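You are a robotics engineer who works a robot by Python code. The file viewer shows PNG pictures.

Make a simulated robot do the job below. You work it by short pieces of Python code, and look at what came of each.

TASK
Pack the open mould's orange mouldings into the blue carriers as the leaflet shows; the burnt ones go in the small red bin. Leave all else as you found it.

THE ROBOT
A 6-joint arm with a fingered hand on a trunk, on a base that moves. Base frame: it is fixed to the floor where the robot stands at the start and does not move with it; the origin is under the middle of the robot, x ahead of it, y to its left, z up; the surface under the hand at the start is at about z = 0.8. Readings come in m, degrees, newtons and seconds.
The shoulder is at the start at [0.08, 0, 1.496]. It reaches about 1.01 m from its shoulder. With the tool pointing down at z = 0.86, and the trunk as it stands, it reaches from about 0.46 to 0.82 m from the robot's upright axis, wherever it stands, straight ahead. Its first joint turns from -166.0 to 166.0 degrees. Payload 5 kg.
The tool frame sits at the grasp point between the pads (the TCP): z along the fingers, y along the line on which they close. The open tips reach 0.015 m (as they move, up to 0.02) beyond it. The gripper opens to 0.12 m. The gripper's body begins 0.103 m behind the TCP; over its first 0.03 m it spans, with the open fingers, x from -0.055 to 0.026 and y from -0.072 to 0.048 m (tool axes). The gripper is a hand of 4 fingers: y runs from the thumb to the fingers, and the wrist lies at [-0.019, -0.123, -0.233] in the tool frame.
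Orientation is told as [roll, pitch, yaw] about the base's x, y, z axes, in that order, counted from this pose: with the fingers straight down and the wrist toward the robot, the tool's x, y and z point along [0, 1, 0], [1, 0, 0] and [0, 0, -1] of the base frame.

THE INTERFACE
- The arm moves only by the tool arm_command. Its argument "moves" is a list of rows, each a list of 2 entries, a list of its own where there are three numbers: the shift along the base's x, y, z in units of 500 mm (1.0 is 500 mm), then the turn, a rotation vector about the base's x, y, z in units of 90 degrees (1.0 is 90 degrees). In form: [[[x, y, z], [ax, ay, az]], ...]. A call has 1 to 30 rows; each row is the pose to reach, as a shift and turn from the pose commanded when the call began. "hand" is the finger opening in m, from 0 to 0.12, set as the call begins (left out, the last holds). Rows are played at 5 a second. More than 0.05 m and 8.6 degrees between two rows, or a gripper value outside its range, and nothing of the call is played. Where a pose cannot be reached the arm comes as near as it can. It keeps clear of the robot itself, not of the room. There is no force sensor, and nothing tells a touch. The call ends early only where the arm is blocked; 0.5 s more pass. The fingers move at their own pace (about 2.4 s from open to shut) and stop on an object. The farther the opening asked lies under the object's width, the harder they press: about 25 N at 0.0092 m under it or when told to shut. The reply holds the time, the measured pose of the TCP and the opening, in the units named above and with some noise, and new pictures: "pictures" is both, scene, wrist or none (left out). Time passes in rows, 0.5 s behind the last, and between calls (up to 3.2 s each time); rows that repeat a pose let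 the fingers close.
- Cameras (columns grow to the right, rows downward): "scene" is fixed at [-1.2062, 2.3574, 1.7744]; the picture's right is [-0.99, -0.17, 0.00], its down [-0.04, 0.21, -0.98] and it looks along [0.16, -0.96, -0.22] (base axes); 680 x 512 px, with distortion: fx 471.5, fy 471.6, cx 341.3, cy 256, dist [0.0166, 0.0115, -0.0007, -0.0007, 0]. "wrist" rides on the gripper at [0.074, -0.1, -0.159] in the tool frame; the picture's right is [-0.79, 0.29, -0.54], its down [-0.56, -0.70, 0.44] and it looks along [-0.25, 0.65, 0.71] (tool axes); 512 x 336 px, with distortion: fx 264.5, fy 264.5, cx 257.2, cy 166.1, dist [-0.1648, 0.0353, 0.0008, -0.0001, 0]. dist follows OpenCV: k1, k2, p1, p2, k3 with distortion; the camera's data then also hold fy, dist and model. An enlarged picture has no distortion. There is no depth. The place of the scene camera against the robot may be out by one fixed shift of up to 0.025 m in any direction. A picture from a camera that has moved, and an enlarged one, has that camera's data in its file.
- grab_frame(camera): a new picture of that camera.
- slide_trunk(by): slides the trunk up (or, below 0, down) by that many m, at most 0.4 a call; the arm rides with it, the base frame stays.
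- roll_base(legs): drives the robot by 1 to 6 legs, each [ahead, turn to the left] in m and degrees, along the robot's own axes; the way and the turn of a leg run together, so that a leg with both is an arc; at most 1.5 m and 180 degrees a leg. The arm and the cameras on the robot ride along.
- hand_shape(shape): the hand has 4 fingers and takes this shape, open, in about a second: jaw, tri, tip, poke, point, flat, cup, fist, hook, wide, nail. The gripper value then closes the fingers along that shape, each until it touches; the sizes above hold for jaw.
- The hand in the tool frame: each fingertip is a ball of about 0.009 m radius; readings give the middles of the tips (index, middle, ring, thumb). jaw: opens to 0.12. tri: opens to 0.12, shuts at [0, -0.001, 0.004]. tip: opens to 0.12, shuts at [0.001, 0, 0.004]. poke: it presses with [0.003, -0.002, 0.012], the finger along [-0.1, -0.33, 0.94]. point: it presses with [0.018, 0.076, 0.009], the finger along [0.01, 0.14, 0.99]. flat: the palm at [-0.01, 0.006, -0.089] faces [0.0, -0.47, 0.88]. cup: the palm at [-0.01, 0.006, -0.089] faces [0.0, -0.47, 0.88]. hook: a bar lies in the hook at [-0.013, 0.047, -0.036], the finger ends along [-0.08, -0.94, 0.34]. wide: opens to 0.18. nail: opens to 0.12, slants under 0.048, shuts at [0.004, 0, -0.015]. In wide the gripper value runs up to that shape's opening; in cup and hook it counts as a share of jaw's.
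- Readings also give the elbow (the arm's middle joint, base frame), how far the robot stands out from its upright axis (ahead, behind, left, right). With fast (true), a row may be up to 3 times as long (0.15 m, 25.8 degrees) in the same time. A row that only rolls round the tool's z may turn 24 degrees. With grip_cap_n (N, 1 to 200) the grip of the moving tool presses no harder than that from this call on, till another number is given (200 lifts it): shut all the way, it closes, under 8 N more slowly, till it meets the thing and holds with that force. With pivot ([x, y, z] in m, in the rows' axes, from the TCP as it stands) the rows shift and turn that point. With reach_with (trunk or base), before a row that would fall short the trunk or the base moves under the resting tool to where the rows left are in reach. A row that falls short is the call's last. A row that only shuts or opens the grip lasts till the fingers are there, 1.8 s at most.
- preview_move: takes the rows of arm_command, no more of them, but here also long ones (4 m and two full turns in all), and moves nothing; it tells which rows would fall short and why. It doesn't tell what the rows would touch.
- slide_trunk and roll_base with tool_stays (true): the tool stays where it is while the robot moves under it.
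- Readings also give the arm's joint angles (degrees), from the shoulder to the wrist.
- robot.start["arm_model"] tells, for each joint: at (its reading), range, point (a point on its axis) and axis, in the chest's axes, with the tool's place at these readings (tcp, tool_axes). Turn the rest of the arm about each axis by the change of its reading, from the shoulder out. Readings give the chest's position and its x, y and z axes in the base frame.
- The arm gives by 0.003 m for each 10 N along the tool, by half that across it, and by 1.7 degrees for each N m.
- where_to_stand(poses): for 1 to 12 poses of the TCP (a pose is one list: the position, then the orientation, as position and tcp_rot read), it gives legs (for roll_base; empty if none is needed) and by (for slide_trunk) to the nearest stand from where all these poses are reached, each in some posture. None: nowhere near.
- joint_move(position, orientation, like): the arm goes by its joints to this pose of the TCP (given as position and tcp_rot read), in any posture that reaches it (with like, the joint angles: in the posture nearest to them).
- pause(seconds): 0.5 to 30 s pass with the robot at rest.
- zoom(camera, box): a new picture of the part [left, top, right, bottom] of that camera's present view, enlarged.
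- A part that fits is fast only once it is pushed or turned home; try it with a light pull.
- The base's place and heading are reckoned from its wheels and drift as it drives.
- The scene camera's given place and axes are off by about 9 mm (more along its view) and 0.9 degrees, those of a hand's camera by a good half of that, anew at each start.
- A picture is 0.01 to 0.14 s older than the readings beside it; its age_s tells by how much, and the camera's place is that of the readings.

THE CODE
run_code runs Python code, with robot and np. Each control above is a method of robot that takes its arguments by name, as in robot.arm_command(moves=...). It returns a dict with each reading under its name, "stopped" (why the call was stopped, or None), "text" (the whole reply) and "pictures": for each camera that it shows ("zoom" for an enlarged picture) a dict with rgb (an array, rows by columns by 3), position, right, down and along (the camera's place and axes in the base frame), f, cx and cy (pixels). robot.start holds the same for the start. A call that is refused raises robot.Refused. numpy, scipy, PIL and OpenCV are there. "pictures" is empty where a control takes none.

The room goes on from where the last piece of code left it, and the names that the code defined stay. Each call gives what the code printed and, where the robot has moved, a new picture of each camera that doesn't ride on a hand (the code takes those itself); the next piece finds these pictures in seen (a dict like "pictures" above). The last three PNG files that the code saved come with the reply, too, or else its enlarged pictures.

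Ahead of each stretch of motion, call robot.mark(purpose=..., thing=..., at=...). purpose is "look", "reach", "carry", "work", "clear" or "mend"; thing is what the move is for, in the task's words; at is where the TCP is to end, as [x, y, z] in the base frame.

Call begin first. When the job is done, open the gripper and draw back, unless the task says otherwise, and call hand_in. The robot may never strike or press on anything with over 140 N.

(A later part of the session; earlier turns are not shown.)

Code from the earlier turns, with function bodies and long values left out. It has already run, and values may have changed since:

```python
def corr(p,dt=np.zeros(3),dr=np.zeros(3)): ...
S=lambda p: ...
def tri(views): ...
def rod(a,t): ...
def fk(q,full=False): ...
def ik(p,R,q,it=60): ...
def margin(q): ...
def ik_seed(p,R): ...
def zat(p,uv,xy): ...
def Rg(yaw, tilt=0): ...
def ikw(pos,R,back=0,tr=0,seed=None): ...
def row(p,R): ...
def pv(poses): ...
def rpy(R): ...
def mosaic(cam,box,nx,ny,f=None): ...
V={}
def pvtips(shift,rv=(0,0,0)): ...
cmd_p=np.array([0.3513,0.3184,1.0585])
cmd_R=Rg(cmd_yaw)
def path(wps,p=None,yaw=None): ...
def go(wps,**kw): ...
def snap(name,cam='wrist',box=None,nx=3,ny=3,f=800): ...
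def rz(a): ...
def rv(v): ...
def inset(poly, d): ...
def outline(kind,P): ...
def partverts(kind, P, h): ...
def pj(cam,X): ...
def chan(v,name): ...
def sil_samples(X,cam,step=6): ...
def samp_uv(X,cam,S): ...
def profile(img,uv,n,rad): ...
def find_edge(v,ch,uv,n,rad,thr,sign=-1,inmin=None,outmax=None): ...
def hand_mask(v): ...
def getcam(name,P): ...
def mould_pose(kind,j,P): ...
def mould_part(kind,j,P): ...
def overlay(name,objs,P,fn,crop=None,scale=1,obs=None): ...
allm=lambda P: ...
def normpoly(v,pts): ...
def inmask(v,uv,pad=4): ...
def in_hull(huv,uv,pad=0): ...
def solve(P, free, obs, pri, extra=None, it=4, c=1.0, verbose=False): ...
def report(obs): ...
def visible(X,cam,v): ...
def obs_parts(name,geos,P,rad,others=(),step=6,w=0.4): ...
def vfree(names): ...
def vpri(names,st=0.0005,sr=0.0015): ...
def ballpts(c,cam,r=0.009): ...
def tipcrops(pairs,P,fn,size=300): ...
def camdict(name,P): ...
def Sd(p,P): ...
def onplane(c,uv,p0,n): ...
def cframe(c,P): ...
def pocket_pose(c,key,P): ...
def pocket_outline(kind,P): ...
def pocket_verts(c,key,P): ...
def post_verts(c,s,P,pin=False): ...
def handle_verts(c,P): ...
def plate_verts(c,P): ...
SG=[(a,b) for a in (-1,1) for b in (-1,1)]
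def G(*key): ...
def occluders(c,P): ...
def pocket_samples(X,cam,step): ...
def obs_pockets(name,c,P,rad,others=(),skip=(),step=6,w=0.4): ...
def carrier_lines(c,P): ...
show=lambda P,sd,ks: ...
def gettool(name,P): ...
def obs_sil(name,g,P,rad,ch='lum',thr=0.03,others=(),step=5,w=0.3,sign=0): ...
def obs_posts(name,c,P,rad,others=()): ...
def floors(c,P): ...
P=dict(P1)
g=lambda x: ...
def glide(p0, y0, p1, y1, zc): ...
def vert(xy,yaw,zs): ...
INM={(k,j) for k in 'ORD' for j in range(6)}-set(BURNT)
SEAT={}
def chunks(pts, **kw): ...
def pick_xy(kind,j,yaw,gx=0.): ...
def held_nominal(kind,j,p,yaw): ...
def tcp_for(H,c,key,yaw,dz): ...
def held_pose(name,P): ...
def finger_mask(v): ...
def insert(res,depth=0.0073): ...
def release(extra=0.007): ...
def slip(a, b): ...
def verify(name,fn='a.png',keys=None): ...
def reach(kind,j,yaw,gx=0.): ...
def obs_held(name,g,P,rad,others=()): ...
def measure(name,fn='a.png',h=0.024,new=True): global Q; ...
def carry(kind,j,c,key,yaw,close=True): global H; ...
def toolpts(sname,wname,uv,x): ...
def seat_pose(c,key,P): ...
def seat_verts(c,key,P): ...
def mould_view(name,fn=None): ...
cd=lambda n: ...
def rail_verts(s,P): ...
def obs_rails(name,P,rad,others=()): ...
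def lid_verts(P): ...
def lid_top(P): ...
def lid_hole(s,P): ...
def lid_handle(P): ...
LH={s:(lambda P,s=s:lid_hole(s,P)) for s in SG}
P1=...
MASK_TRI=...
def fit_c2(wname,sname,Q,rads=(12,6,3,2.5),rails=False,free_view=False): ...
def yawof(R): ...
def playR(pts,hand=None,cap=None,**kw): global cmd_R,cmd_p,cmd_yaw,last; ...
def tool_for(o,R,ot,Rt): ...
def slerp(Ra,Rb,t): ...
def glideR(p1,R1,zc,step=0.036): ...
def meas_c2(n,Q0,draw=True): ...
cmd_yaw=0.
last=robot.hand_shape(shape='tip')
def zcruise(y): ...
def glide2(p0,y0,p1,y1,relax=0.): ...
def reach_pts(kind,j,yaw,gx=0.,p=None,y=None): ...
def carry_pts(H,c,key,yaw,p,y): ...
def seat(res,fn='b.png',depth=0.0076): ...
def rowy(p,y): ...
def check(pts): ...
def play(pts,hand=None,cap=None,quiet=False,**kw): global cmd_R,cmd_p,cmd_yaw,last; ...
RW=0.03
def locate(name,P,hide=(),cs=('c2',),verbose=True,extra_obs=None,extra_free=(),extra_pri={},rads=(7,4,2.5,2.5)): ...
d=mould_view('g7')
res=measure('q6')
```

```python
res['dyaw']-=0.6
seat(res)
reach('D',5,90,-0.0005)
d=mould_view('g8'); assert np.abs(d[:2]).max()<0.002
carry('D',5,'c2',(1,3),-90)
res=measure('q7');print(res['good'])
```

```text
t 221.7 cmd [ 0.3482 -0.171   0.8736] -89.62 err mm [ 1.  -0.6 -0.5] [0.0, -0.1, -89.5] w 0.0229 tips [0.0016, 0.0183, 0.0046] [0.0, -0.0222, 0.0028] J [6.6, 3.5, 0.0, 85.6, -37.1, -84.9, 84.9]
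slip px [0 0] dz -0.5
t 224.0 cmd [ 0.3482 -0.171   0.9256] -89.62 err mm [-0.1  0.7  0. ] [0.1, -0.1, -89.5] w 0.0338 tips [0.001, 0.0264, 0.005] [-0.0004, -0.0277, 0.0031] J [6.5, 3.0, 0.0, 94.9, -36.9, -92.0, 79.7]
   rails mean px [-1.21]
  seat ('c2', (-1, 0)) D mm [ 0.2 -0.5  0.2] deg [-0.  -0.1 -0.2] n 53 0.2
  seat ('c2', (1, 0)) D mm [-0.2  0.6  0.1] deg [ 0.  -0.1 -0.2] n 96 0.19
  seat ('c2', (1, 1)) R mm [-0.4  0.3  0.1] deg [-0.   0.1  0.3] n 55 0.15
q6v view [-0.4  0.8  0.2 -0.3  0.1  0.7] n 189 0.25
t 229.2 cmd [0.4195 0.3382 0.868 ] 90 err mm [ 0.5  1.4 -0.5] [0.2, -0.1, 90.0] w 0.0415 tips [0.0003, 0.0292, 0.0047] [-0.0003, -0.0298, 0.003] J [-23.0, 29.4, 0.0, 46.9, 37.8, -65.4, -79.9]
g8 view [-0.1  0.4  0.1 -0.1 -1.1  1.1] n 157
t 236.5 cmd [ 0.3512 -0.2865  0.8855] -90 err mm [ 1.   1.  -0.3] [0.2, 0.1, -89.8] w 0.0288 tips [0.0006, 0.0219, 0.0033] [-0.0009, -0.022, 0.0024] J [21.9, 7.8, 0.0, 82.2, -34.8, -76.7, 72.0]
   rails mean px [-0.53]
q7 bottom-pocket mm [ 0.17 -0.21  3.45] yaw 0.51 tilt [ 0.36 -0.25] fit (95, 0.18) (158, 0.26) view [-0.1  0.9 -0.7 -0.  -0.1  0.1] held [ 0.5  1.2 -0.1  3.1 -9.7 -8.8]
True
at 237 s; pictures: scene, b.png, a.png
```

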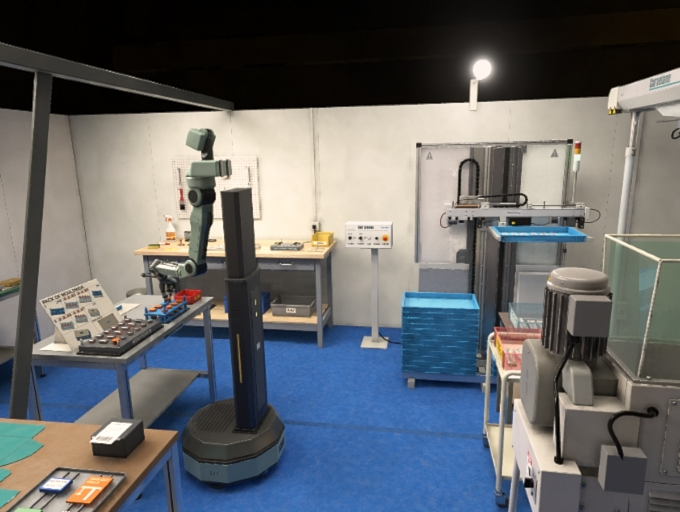

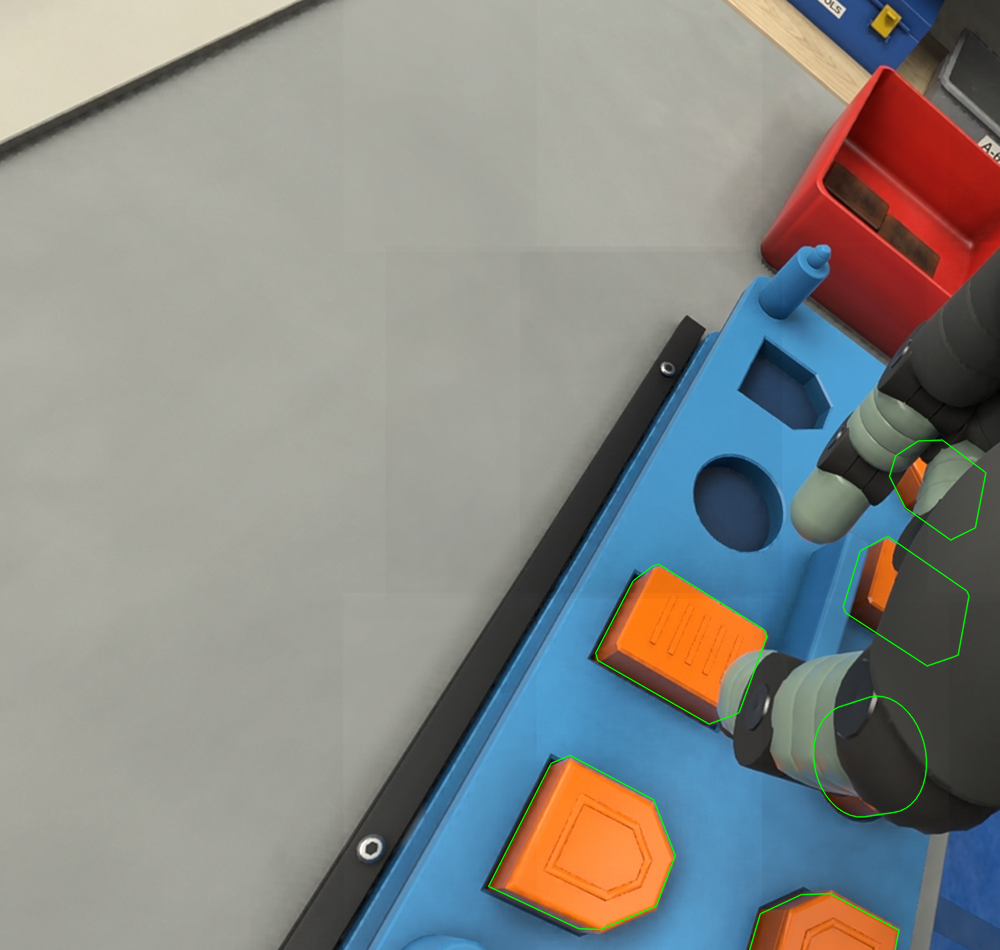

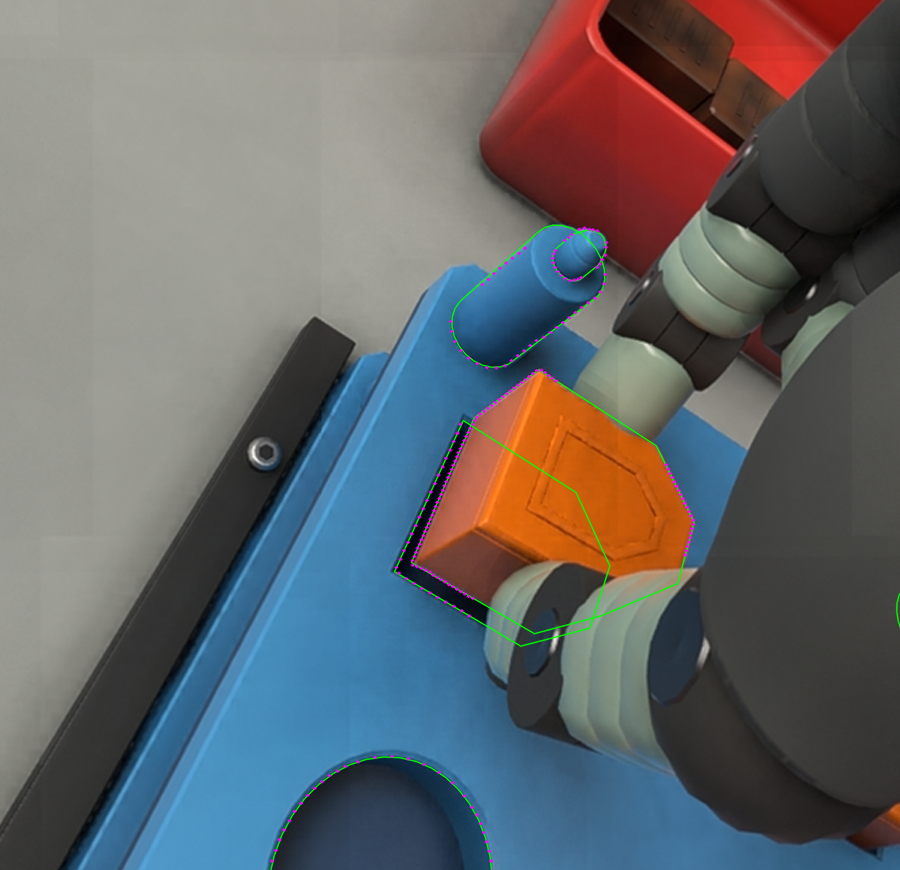

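```python
res['dyaw']-=0.4
seat(res)
pin=tri([(cd('w2'),[165,784]),(cd('w1'),[181,786]),(cd('s2'),[530,566])]);print(pin)
c,_=mould_pose('O',5,P)
for yaw in (-60,-30,-20,-10,0):
    rel=Rg(yaw).T@(pin[0]-c); a=reach_pts('O',5,yaw); 
    print(yaw,np.round(rel*1000,1),robot.preview_move(moves=[rowy(p,y) for p,y in a])['text'].split('\n')[0][:80])
```

```text
t 237.6 cmd [ 0.351  -0.2863  0.8744] -90.11 err mm [ 0.6 -0.4  0.3] [0.1, 0.1, -90.2] w 0.0288 tips [0.0006, 0.0219, 0.0033] [-0.0009, -0.022, 0.0024] J [21.8, 8.1, 0.0, 80.0, -35.2, -75.5, 73.6]
slip px [0 0] dz 0.3
t 239.5 cmd [ 0.351  -0.2863  0.9264] -90.11 err mm [ 0.1 -0.6 -0. ] [0.2, 0.0, -90.2] w 0.038 tips [0.0001, 0.0269, 0.0051] [-0.0005, -0.0278, 0.0027] J [21.8, 7.6, 0.0, 89.5, -34.2, -82.8, 68.4]
   rails mean px [-1.19]
  seat ('c2', (-1, 2)) R mm [-0.1  0.4 -0.2] deg [ 0.   0.  -0.1] n 65 0.1
  seat ('c2', (1, 3)) D mm [-0.4  0.3 -0.4] deg [0.  0.1 0.3] n 47 0.21
q7v view [-0.   0.7 -0.   0.1 -0.2 -0.2] n 103 0.37
(array([0.2513, 0.3679, 0.8754]), [array([-0.8,  1.3]), array([1. , 1.8]), array([-1. ,  0.2])])
-60 [-12.7 -41.7  -4.4] every row is in reach
-30 [  9.9 -42.5  -4.4] every row is in reach
-20 [ 17.1 -40.1  -4.4] every row is in reach
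-10 [ 23.8 -36.5  -4.4] every row is in reach
0 [ 29.8 -31.8  -4.4] every row is in reach
at 240 s; pictures: scene, b.png
```

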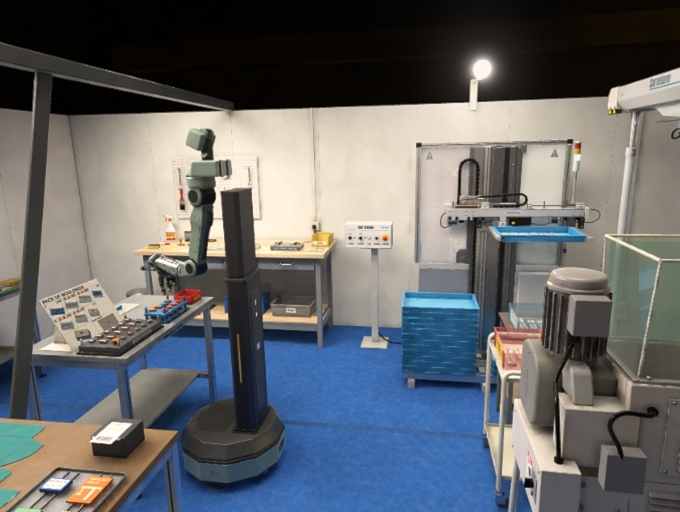

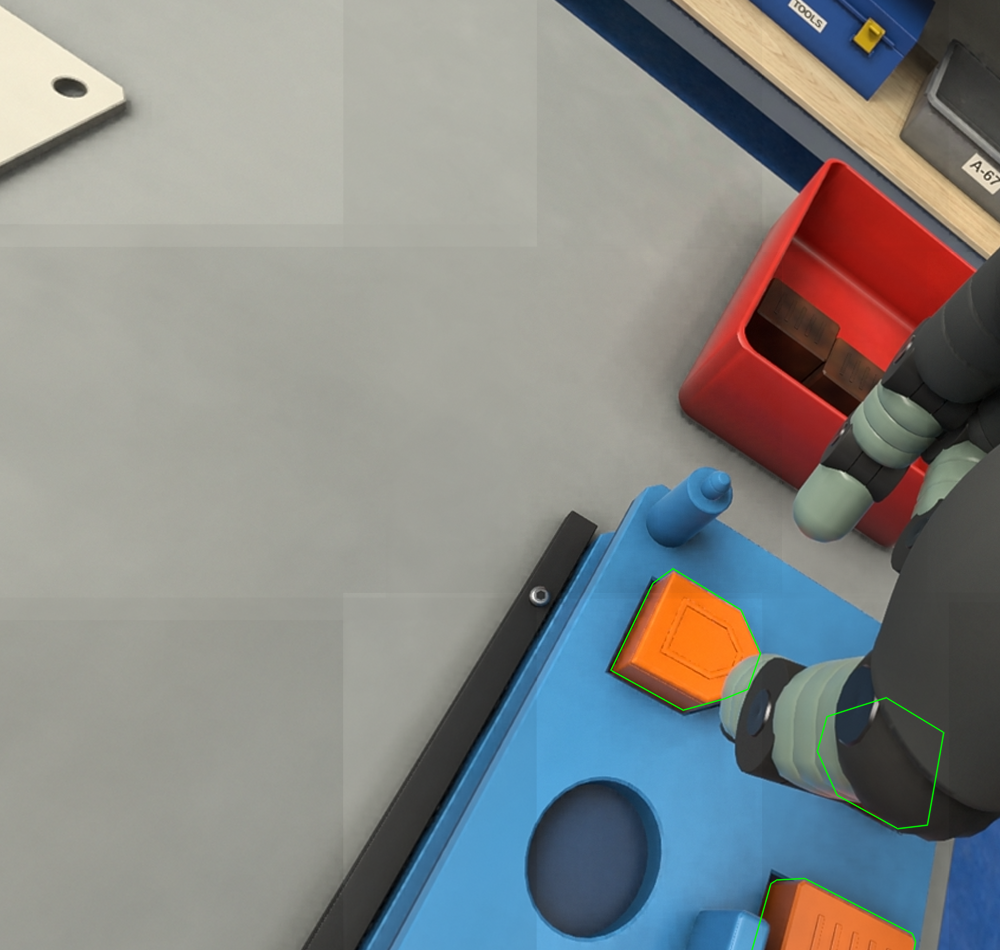

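```python
py=-79
a=reach_pts('O',5,py); Hn=held_nominal('O',5,a[-1][0],py); b=carry_pts(Hn,'c2',(1,2),-70,a[-1][0],py)
qs=[ikw(pp,Rg(yy),0.1515,0.059) for pp,yy in a+b]; print('margin',min(margin(q) for q,_ in qs),max(e for _,e in qs),np.round(Rg(py).T@(pin[0]-c)*1000,1))
check(a+b[:8])
reach('O',5,py)
d=mould_view('g9','b.png'); assert np.abs(d[:2]).max()<0.002
carry('O',5,'c2',(1,2),-70)
res=measure('q8');print(res['good'])
```

```text
margin 2.1176739263207054 9.46199948847793e-06 [-25.6 -35.3  -4.4]
t 243.6 cmd [0.2824 0.3378 0.868 ] -79 err mm [ 0.6 -0.4 -0.3] [0.0, -0.1, -78.9] w 0.0434 tips [-0.0003, 0.0313, 0.0044] [0.0001, -0.0332, 0.0035] J [-55.8, 28.7, 0.0, 48.1, -26.1, -103.2, 134.6]
g9 view [-0.   0.3 -0.1 -0.  -0.   0. ] n 39
t 249.2 cmd [ 0.3507 -0.2288  0.8855] -70 err mm [ 1.  -1.3 -0.3] [0.3, 0.0, -70.1] w 0.0293 tips [0.0012, 0.0204, 0.0051] [-0.0004, -0.0256, 0.0027] J [18.2, 0.2, 0.0, 91.6, -30.2, -69.5, 56.9]
   rails mean px [-0.28]
q8 bottom-pocket mm [0.69 0.11 4.73] yaw 0.0 tilt [-0.82 -0.26] fit (74, 0.38) (25, 0.73) view [-0.2 -0.6  0.5 -0.2 -0.   0.1] held [ 0.7 -0.4 -0.2  0.7 11.7 -0.1]
False
at 249 s; pictures: scene, b.png, a.png
```

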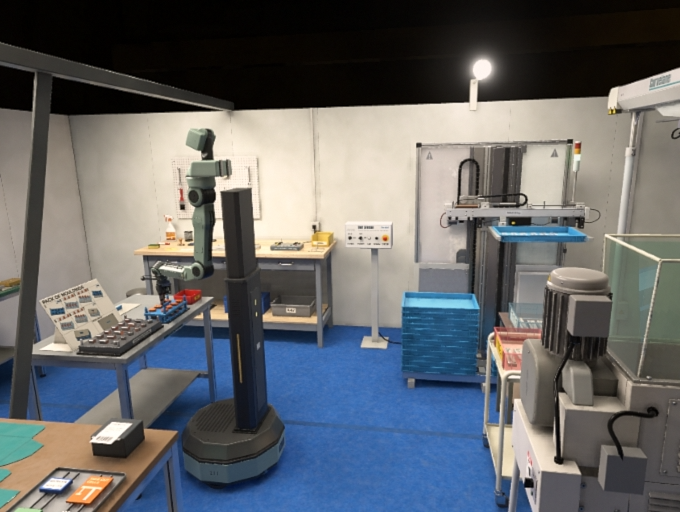

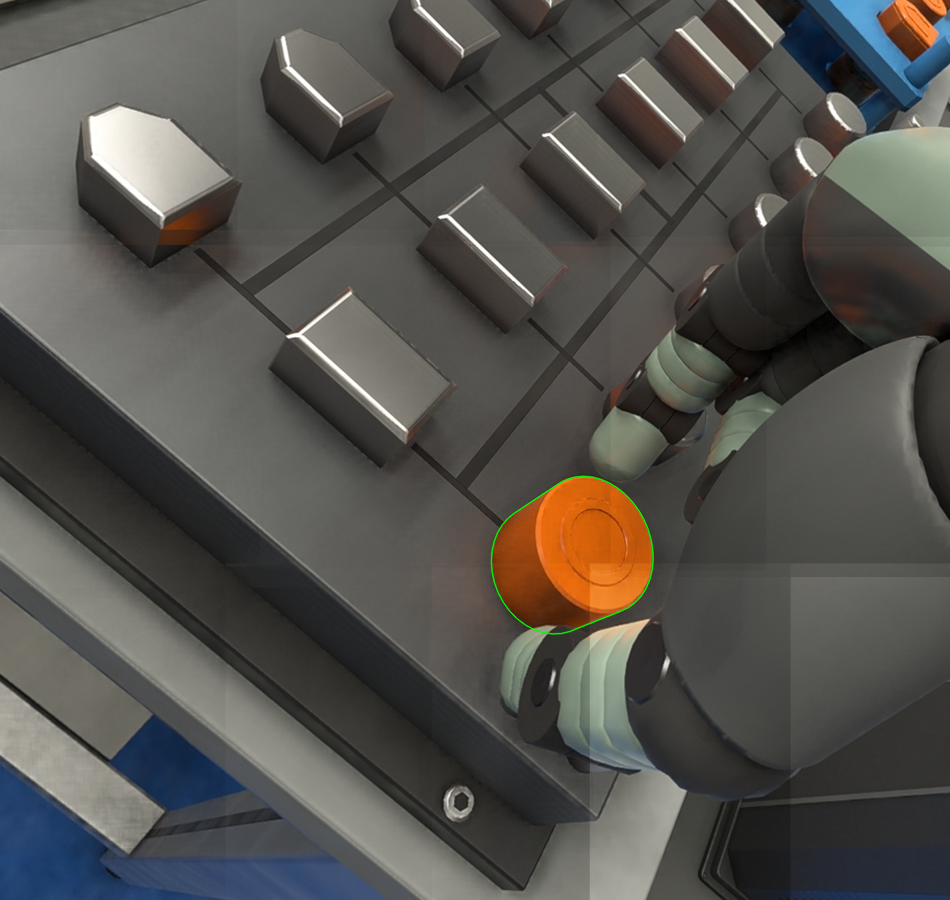

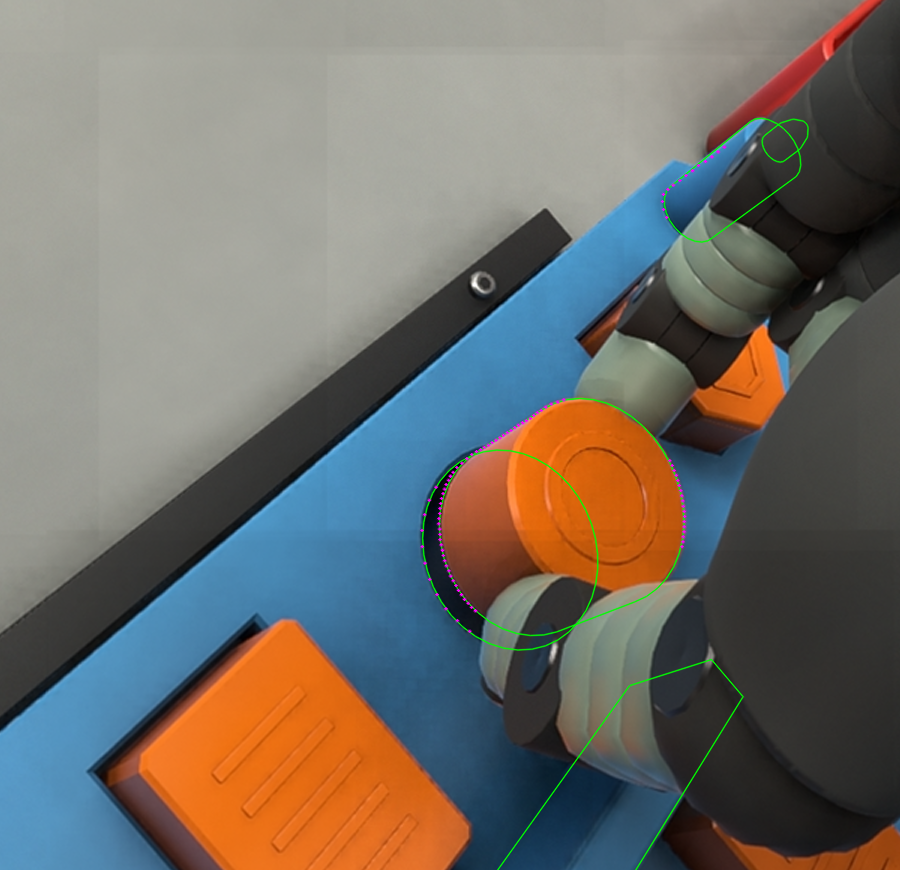

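```python
RW=0.08
def locate(name,P,hide=(),cs=('c2',),verbose=True,extra_obs=None,extra_free=(),extra_pri={},rads=(7,4,2.5,2.5)):
    Q=dict(P); pr={**vpri([name],0.0008,0.002),**extra_pri}
    for rad in rads:
        oth=[seat_verts(c,k,Q) for c,k in SEAT]+[h(Q) for h in hide]
        obs=obs_pockets(name,'c2',Q,rad,others=oth,step=3,w=0.3)
        obs+=obs_posts(name,'c2',Q,rad,others=oth)
        rl=[dict(o,w=RW) for o in obs_rails(name,Q,min(rad,5),others=oth+[plate_verts('c2',Q)]+occluders('c2',Q))]
        if extra_obs: obs+=extra_obs(Q,rad)
        Q,sd=solve(Q,vfree([name])+list(extra_free),obs+rl,pr,c=min(2,rad/3),it=2)
    return Q,sd,obs
res=measure('q8',new=False);print(res['good'])
```

```text
q8 bottom-pocket mm [ 0.08 -0.38  4.11] yaw 0.0 tilt [-0.81 -0.27] fit (74, 0.38) (167, 0.18) view [-0.8 -1.1 -0.1  0.   0.1  1.6] held [ 0.7 -0.4 -0.2  0.7 11.7 -0.1]
True
at 249 s; pictures: a.png
```

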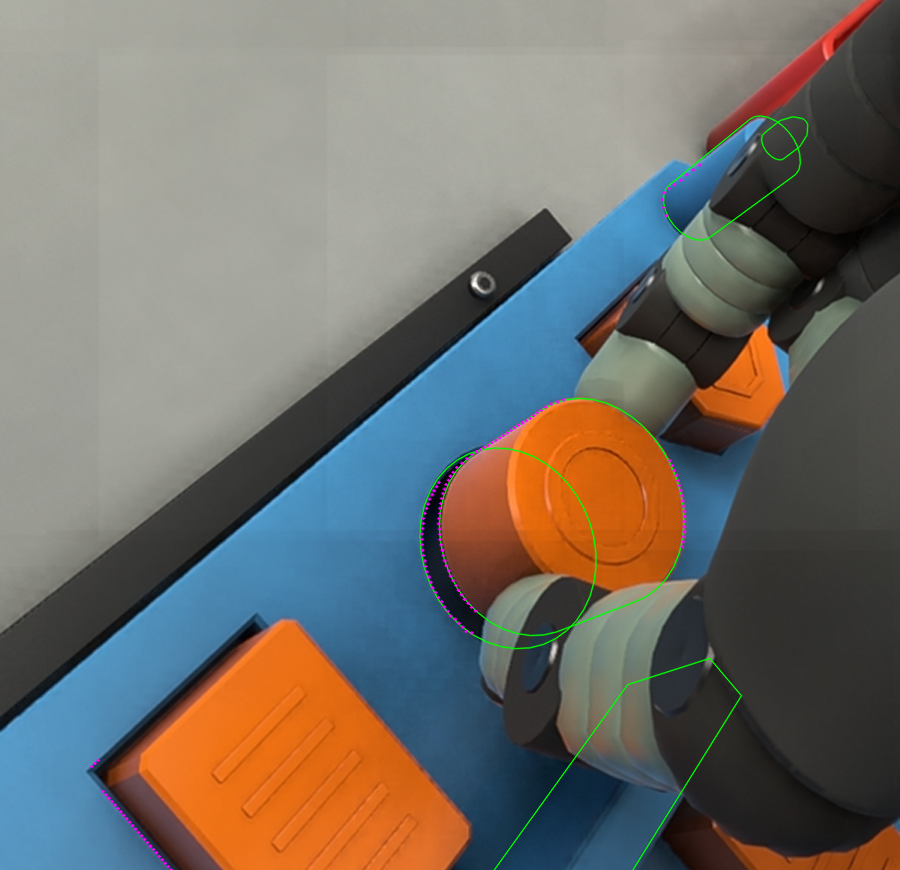

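```python
res['d'][:2]=[0.0002,-0.0002]
seat(res)
snap('sq8v','scene',[140,288,195,329],1,1,6000)
overlay('sq8v',[(seat_verts(*ck,P),True) for ck in SEAT],P,'a.png',scale=1.8)
# the lid, from the views taken while carrier 2 still lay on the table
Pold=dict(P);Pold.update(c2x=P1['c2x'],c2y=P1['c2y'],c2z=P1['c2z'],c2t=P1['c2t'])
P.update(ldx=0.6743,ldy=-0.2524,ldz=0.807,ldt=np.radians(-0.67),llx=0.070,lly=0.134,llc=0.004,llt=0.004,lhr=0.0045,lhx=0.004,lhy=0.028,lhz=0.024)
V['t1']['mask']=MASK_TRI
Qt=dict(Pold)
for n in ('t1','t2'):
    for rad in (6,3):
        ob=obs_pockets(n,'c2',Qt,rad)+obs_posts(n,'c2',Qt,rad); Qt,_=solve(Qt,vfree([n]),ob,vpri([n],0.0008,0.002),c=rad/3,it=2)
    P.update({k:Qt[k] for k in vfree([n])})
def obs_lid(name,Q,rad,others=()):
    out=[]
    for s in SG: out+=obs_sil(name,LH[s],Q,min(rad,5),thr=0.08,step=2,w=0.25,sign=1,others=others)
    out+=obs_sil(name,lid_top,Q,rad,thr=0.02,step=8,w=0.3,sign=-1,others=[lid_handle(Q)]+list(others))
    out+=obs_sil(name,lid_handle,Q,rad,ch='bl',thr=0.02,step=4,w=0.2,sign=-1,others=others)
    return out
ld=['ldx','ldy','ldz','ldt']; lsh=['llx','lly','lhr','lhx','lhy','lhz']
QL=dict(P); oth=[plate_verts('c2',Pold)]+occluders('c2',Pold)
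for rad,fr in ((8,ld),(5,ld+lsh),(3,ld+lsh),(2.5,ld+lsh)):
    obs=sum([obs_lid(n,QL,rad,oth) for n in ('p7v','t1','t2','w11','w8')],[]); QL,sd=solve(QL,fr,obs,{},c=rad/3,it=2)
report(obs);show(QL,sd,ld+lsh)
lid_lines=lambda Q:[(lid_top(Q),False),(lid_verts(Q),True),(lid_handle(Q),True)]+[(lid_hole(s,Q),False) for s in SG]
overlay('t1',lid_lines(QL),QL,'c.png',crop=(380,80,1150,650),scale=1.7)
```

```text
t 250.3 cmd [ 0.3505 -0.2286  0.8738] -70.0 err mm [ 0.4 -0.5  0.4] [0.3, 0.0, -70.1] w 0.0293 tips [0.0012, 0.0204, 0.0051] [-0.0004, -0.0256, 0.0027] J [18.1, 0.3, 0.0, 89.3, -30.7, -67.7, 58.2]
slip px [0 0] dz 0.4
t 252.6 cmd [ 0.3505 -0.2286  0.9258] -70.0 err mm [-0.6 -0.3  0.3] [0.3, -0.1, -70.1] w 0.0415 tips [-0.0004, 0.0303, 0.0051] [0.0, -0.031, 0.0033] J [18.2, -0.2, 0.0, 98.6, -29.2, -75.2, 53.5]
  seat ('c2', (-1, 1)) O mm [ 0.1 -0.  -0.5] deg [ 0.  0. -0.] n 30 0.13
  seat ('c2', (-1, 2)) R mm [-0.2  0.2 -0.6] deg [0.1 0.  0.1] n 32 0.18
  seat ('c2', (1, 0)) D mm [ 0.2  0.1 -1.5] deg [ 0.  -0.  -0.1] n 54 0.17
  seat ('c2', (1, 1)) R mm [-0.4  0.4  0.5] deg [0.  0.1 0.3] n 102 0.18
  seat ('c2', (1, 3)) D mm [-0.1  0.  -0.6] deg [ 0.   0.  -0.1] n 29 0.15
  seat ('c2', (1, 2)) O mm [-0.3  0.1 -0.3] deg [-0.   0.1  0. ] n 40 0.44
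q8v view [-1.  -0.2  0.2 -0.2  0.5 -0.1] n 36 0.67
   p7v n 273 med 0.47 mean 0.07 in1.5 0.96
   t1 n 320 med 0.19 mean -0.1 in1.5 0.99
   t2 n 353 med 0.58 mean -0.41 in1.5 0.77
   w11 n 79 med 0.27 mean 0.1 in1.5 0.97
   w8 n 82 med 0.34 mean 0.23 in1.5 1.0
{'ldx': (674.38, 0.24), 'ldy': (-252.37, 0.13), 'ldz': (807.25, 0.18), 'ldt': (-15.09, 0.99), 'llx': (70.45, 0.13), 'lly': (133.89, 0.19), 'lhr': (4.0, 0.16), 'lhx': (2.69, 0.39), 'lhy': (27.55, 0.26), 'lhz': (25.85, 0.38)}
at 253 s; pictures: scene, b.png, a.png, c.png
```

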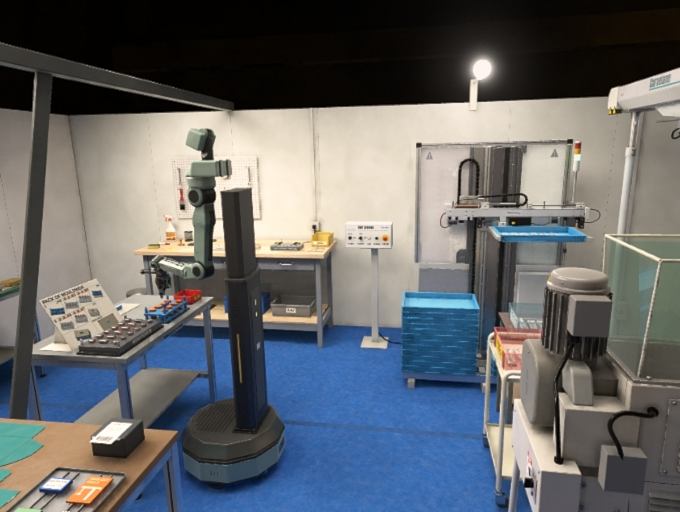

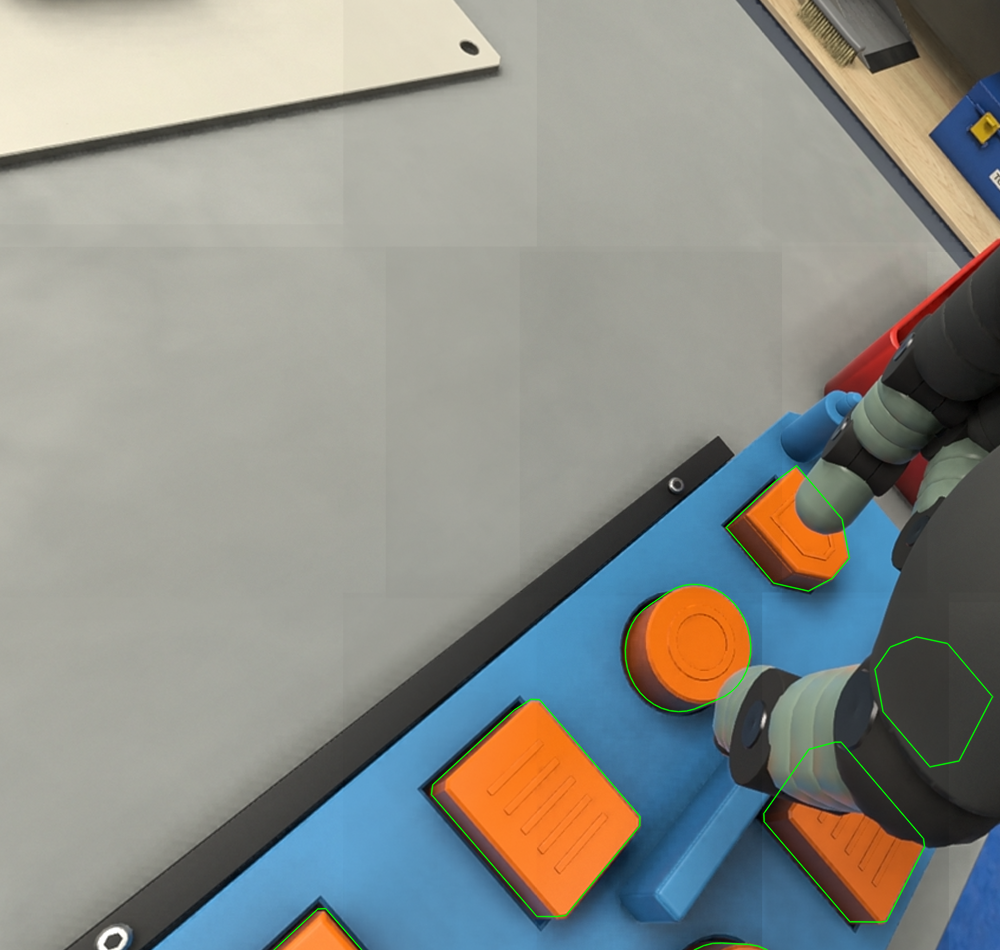

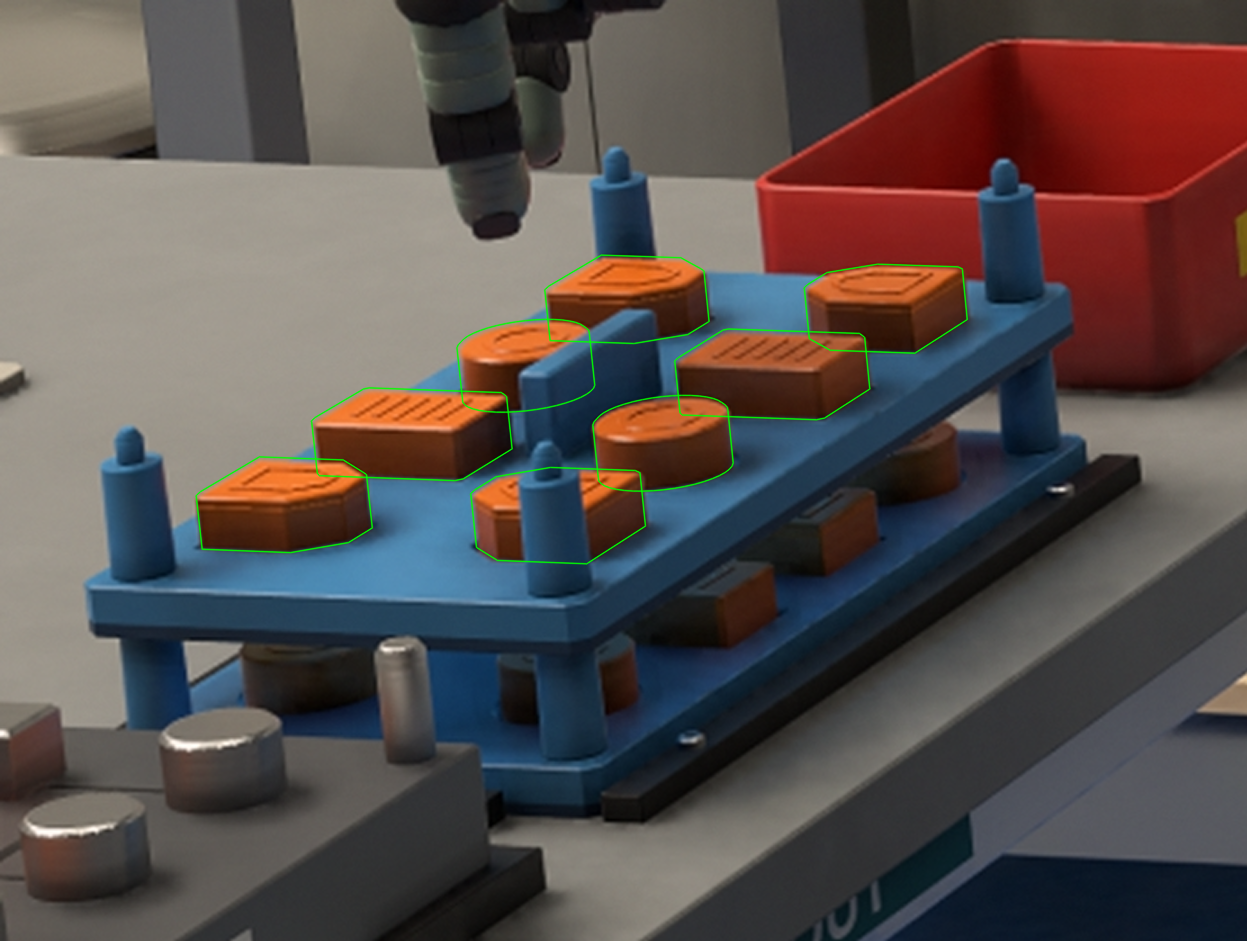

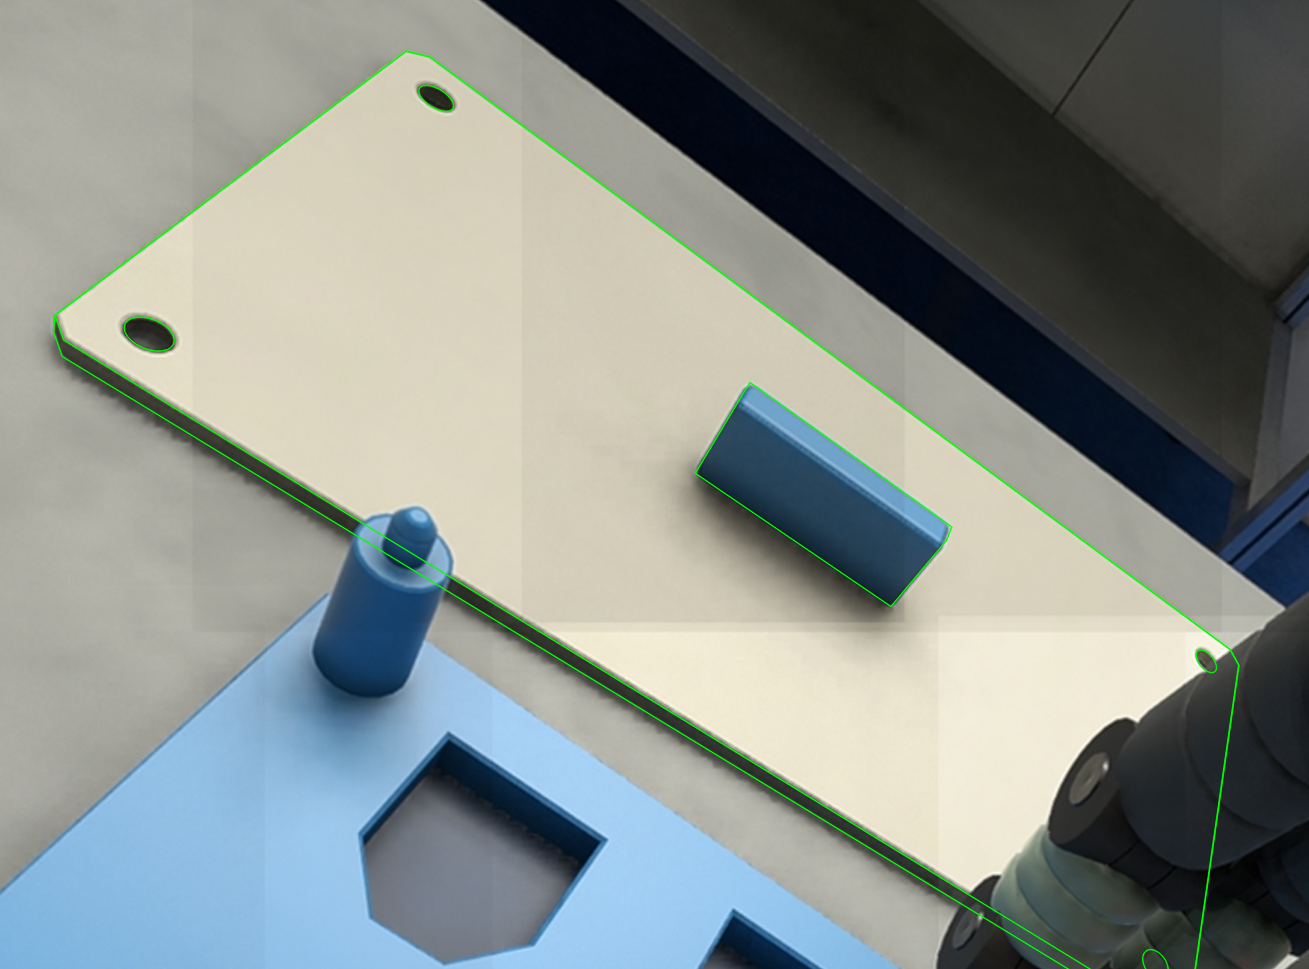

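```python
P.update({k:QL[k] for k in ld}); P.update(lhr=0.004,lhx=0.0035,lhy=0.0277,lhz=0.025,llx=0.0703,lly=0.134)
hl=np.array([P['ldx'],P['ldy']]); yl=np.degrees(P['ldt'])
for tr in [-0.11,-0.13,-0.15,-0.17,-0.19]:
    out=[]
    for p in [[hl[0],hl[1],0.824],[hl[0],hl[1],0.935],[0.5,-0.24,0.926],[0.315,-0.199,0.935],[0.315,-0.199,0.97],[0.315,-0.199,0.91]]:
        q,e=ikw(p,Rg(yl),0.1515,tr); out.append(np.round(q[[1,2,4]]).astype(int).tolist() if e<1e-3 else None)
    print(tr,out)
print(np.round(ikw([0.53,-0.24,0.926],Rg(yl),0.1515,0.059)[0]))
```

```text
-0.11 [None, [50, 49, -65], [24, 95, -86], [2, 127, -99], [6, 131, -105], [0, 125, -94]]
-0.13 [[54, 26, -46], [50, 52, -68], [25, 97, -88], [4, 129, -102], [8, 132, -108], [2, 127, -98]]
-0.15 [[52, 34, -52], [51, 54, -70], [26, 98, -91], [6, 131, -105], [10, 134, -112], [4, 129, -101]]
-0.17 [[51, 39, -56], [52, 56, -73], [28, 100, -94], [8, 133, -109], [13, 135, -115], [6, 131, -105]]
-0.19 [[50, 44, -60], [52, 58, -76], [29, 101, -96], [11, 134, -112], [15, 136, -118], [8, 132, -108]]
[ 28.  24.  65.  19. -57. -33.]
at 253 s; pictures: none, as the robot has not moved
```

```python
ZL=0.8245
robot.mark(purpose='reach',thing='lid of the pack, by its handle',at=[hl[0],hl[1],ZL])
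last=robot.hand_shape(shape='tri')
pts=glide(cmd_p,cmd_yaw,[0.53,-0.241,0.926],yl,0.927);check(pts);play(pts,hand=0.028)
r=robot.slide_trunk(by=-0.204,tool_stays=True); print(r['text']); last=r
assert not r['stopped'] and np.abs(np.array(r['position'])-cmd_p).max()<0.005
pts=path([([0.57,-0.244,0.918],yl),([0.655,-0.251,0.888],yl),([hl[0],hl[1],0.872],yl),([hl[0],hl[1],0.857],yl)]);check(pts);play(pts)
snap('l1',box=[20,0,400,336]); V['l1']['mask']=MASK_TRI
Ql=dict(P)
for rad in (14,7,3,2.5):
    obs=obs_lid('l1',Ql,rad); Ql,sd=solve(Ql,vfree(['l1']),obs,vpri(['l1'],0.003,0.002),c=rad/3,it=2)
report(obs);show(Ql,sd,vfree(['l1']))
overlay('l1',lid_lines(Ql),Ql,'a.png',scale=0.8,obs=np.concatenate([x['e'] for x in obs]))
```

```text
t 255.8 cmd [ 0.53  -0.241  0.926] -0.86 err mm [ 0.7 -0.1  0.9] [0.1, -0.1, -1.0] w 0.0274 tips [0.0119, 0.0224, 0.0046] [0.0, -0.0233, 0.003] J [28.2, 24.4, 0.0, 65.3, 19.3, -57.4, -33.1]
time_s: 259.3
position: [0.5315, -0.2416, 0.9262]
tcp_rot: [0.1, 0.0, -0.9]
width: 0.0282
shape: tri
fingertips: [[0.011, 0.0232, 0.0049], [-0.0107, 0.0232, 0.0053], [-0.0326, -0.0082, -0.0651], [-0.0008, -0.0242, 0.0033]]
joint angles: [28.2, 29.3, 0.0, 91.9, 16.2, -87.6, -23.2]
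elbow: [0.1336, -0.1116, 1.0159]
trunk travel left (down, up): [-0.631, 0.209]
robot x, y, heading: [-0.1524, -0.0033, -0.2]
stands out: [0.752, 0.296, 0.338, 0.338]
chest position: [-0.1514, -0.0014, 1.3532]
chest axes: [[1.0, -0.0022, -0.0001], [0.0022, 1.0, 0.0001], [0.0001, -0.0001, 1.0]]
t 260.9 cmd [ 0.6744 -0.2524  0.857 ] -0.86 err mm [0.1 0.4 1.1] [0.2, 0.1, -0.8] w 0.0282 tips [0.011, 0.0232, 0.0049] [-0.0008, -0.0242, 0.0033] J [23.2, 50.4, 0.0, 40.7, 15.9, -57.4, -27.0]
   l1 n 378 med 0.3 mean 0.27 in1.5 0.87
{'l1_0': (-0.06, 0.12), 'l1_1': (0.66, 0.17), 'l1_2': (1.7, 0.19), 'l1_3': (0.79, 1.55), 'l1_4': (-0.84, 1.75), 'l1_5': (0.59, 0.93)}
at 261 s; pictures: scene, a.png
```

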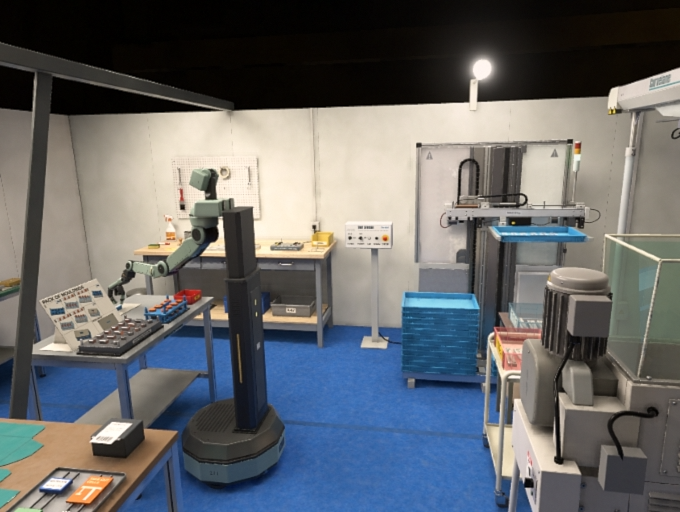

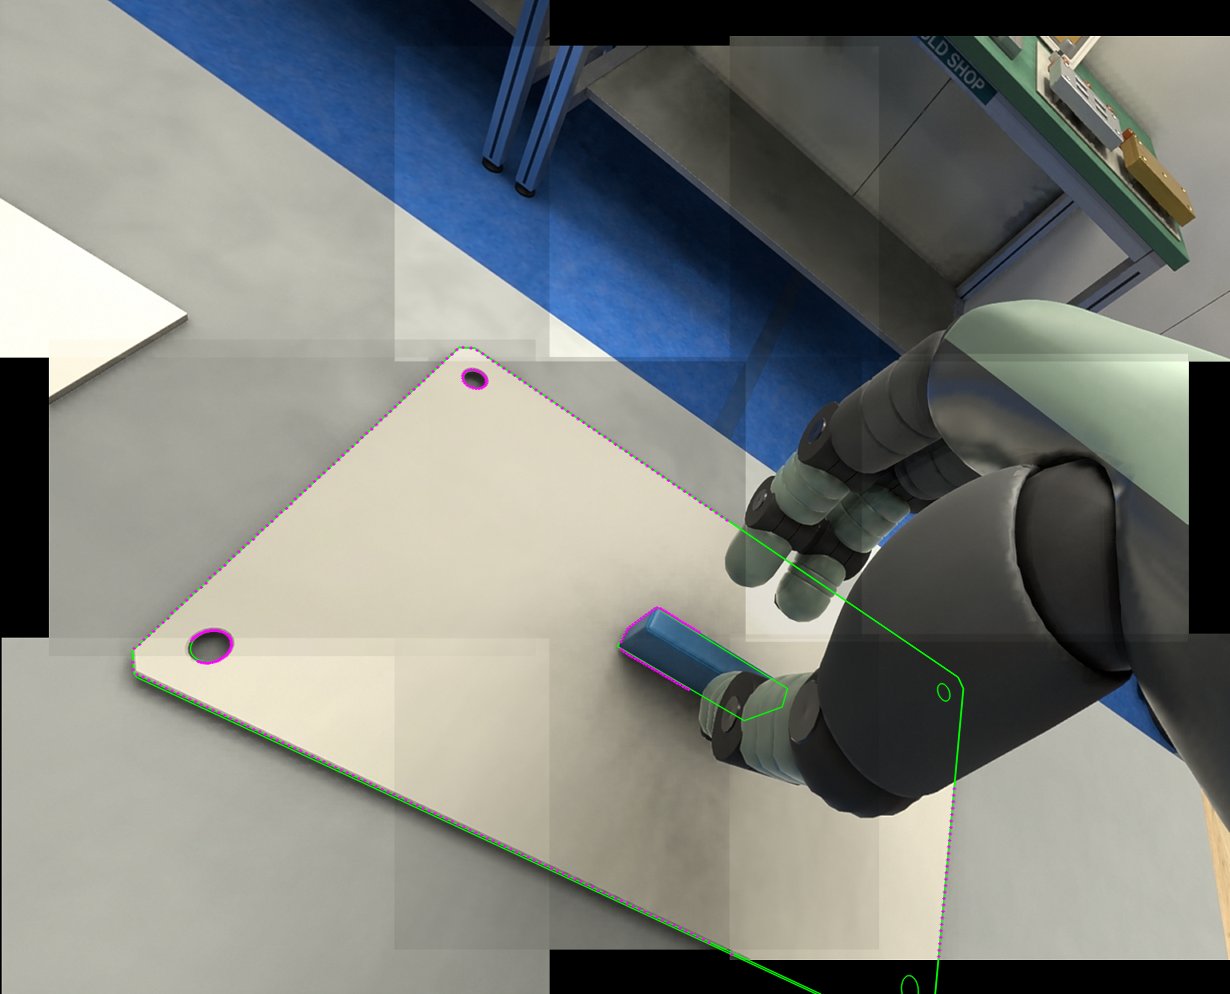

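```python
g=np.array([hl[0]+0.0008,hl[1]-0.0006]); ZL=0.8232
pts=vert(g,yl,[0.84,ZL+0.003,ZL]);check(pts);play(pts)
play([(cmd_p.copy(),cmd_yaw)],hand=0.0,cap=25); print(last['fingertips'])
o2,R2=cframe('c2',P)
robot.mark(purpose='carry',thing='lid onto the upper blue carrier',at=[o2[0],o2[1],0.911])
pts=vert(g,yl,[ZL+0.005,ZL+0.016,ZL+0.035])+[(np.array(p),yl) for p in ([g[0]-0.008,g[1]+0.001,0.882],[g[0]-0.028,g[1]+0.004,0.905],[g[0]-0.058,g[1]+0.008,0.922],[g[0]-0.09,g[1]+0.013,0.932],[g[0]-0.115,g[1]+0.017,0.935],[g[0]-0.125,g[1]+0.018,0.935])]
check(pts);play(pts); print(last['fingertips'])
snap('l2',box=[20,0,400,336]); V['l2']['mask']=MASK_TRI; snap('sl2','scene',[100,270,190,330],2,1,4600)
ldp=['ldx','ldy','ldz','ldt','lda','ldb']
Q2=dict(P); Q2.update(lda=0.,ldb=0.); sh=cmd_p-np.array([g[0],g[1],ZL+0.001]); Q2['ldx']+=sh[0];Q2['ldy']+=sh[1];Q2['ldz']+=sh[2]
overlay('l2',lid_lines(Q2),Q2,'a.png',scale=0.8);overlay('sl2',lid_lines(Q2),Q2,'b.png',scale=1.3)
```

```text
t 261.9 cmd [ 0.6752 -0.253   0.8232] -0.86 err mm [ 0.4 -0.6 -0.1] [0.2, 0.0, -0.8] w 0.0282 tips [0.011, 0.0232, 0.0049] [-0.0008, -0.0242, 0.0033] J [23.3, 52.8, 0.0, 30.0, 17.8, -49.3, -30.1]
t 263.4 cmd [ 0.6752 -0.253   0.8232] -0.86 err mm [ 0.1 -0.5  0. ] [0.2, 0.0, -0.8] w 0.0042 tips [0.0108, 0.01, 0.0042] [0.0001, -0.0143, 0.0041] J [23.3, 52.7, 0.0, 30.1, 17.7, -49.4, -30.0]
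[[0.0108, 0.01, 0.0042], [-0.0106, 0.0094, 0.005], [-0.0335, -0.0083, -0.066], [0.0001, -0.0143, 0.0041]]
t 265.7 cmd [ 0.5502 -0.235   0.935 ] -0.86 err mm [ 1.2  0.6 -0.5] [0.1, -0.1, -0.9] w 0.0023 tips [0.0108, 0.01, 0.0042] [0.0008, -0.0132, 0.0039] J [26.6, 31.7, 0.0, 89.2, 15.3, -86.8, -22.0]
[[0.0108, 0.01, 0.0042], [-0.0099, 0.0103, 0.0051], [-0.0331, -0.006, -0.0786], [0.0008, -0.0132, 0.0039]]
at 266 s; pictures: scene, a.png, b.png
```

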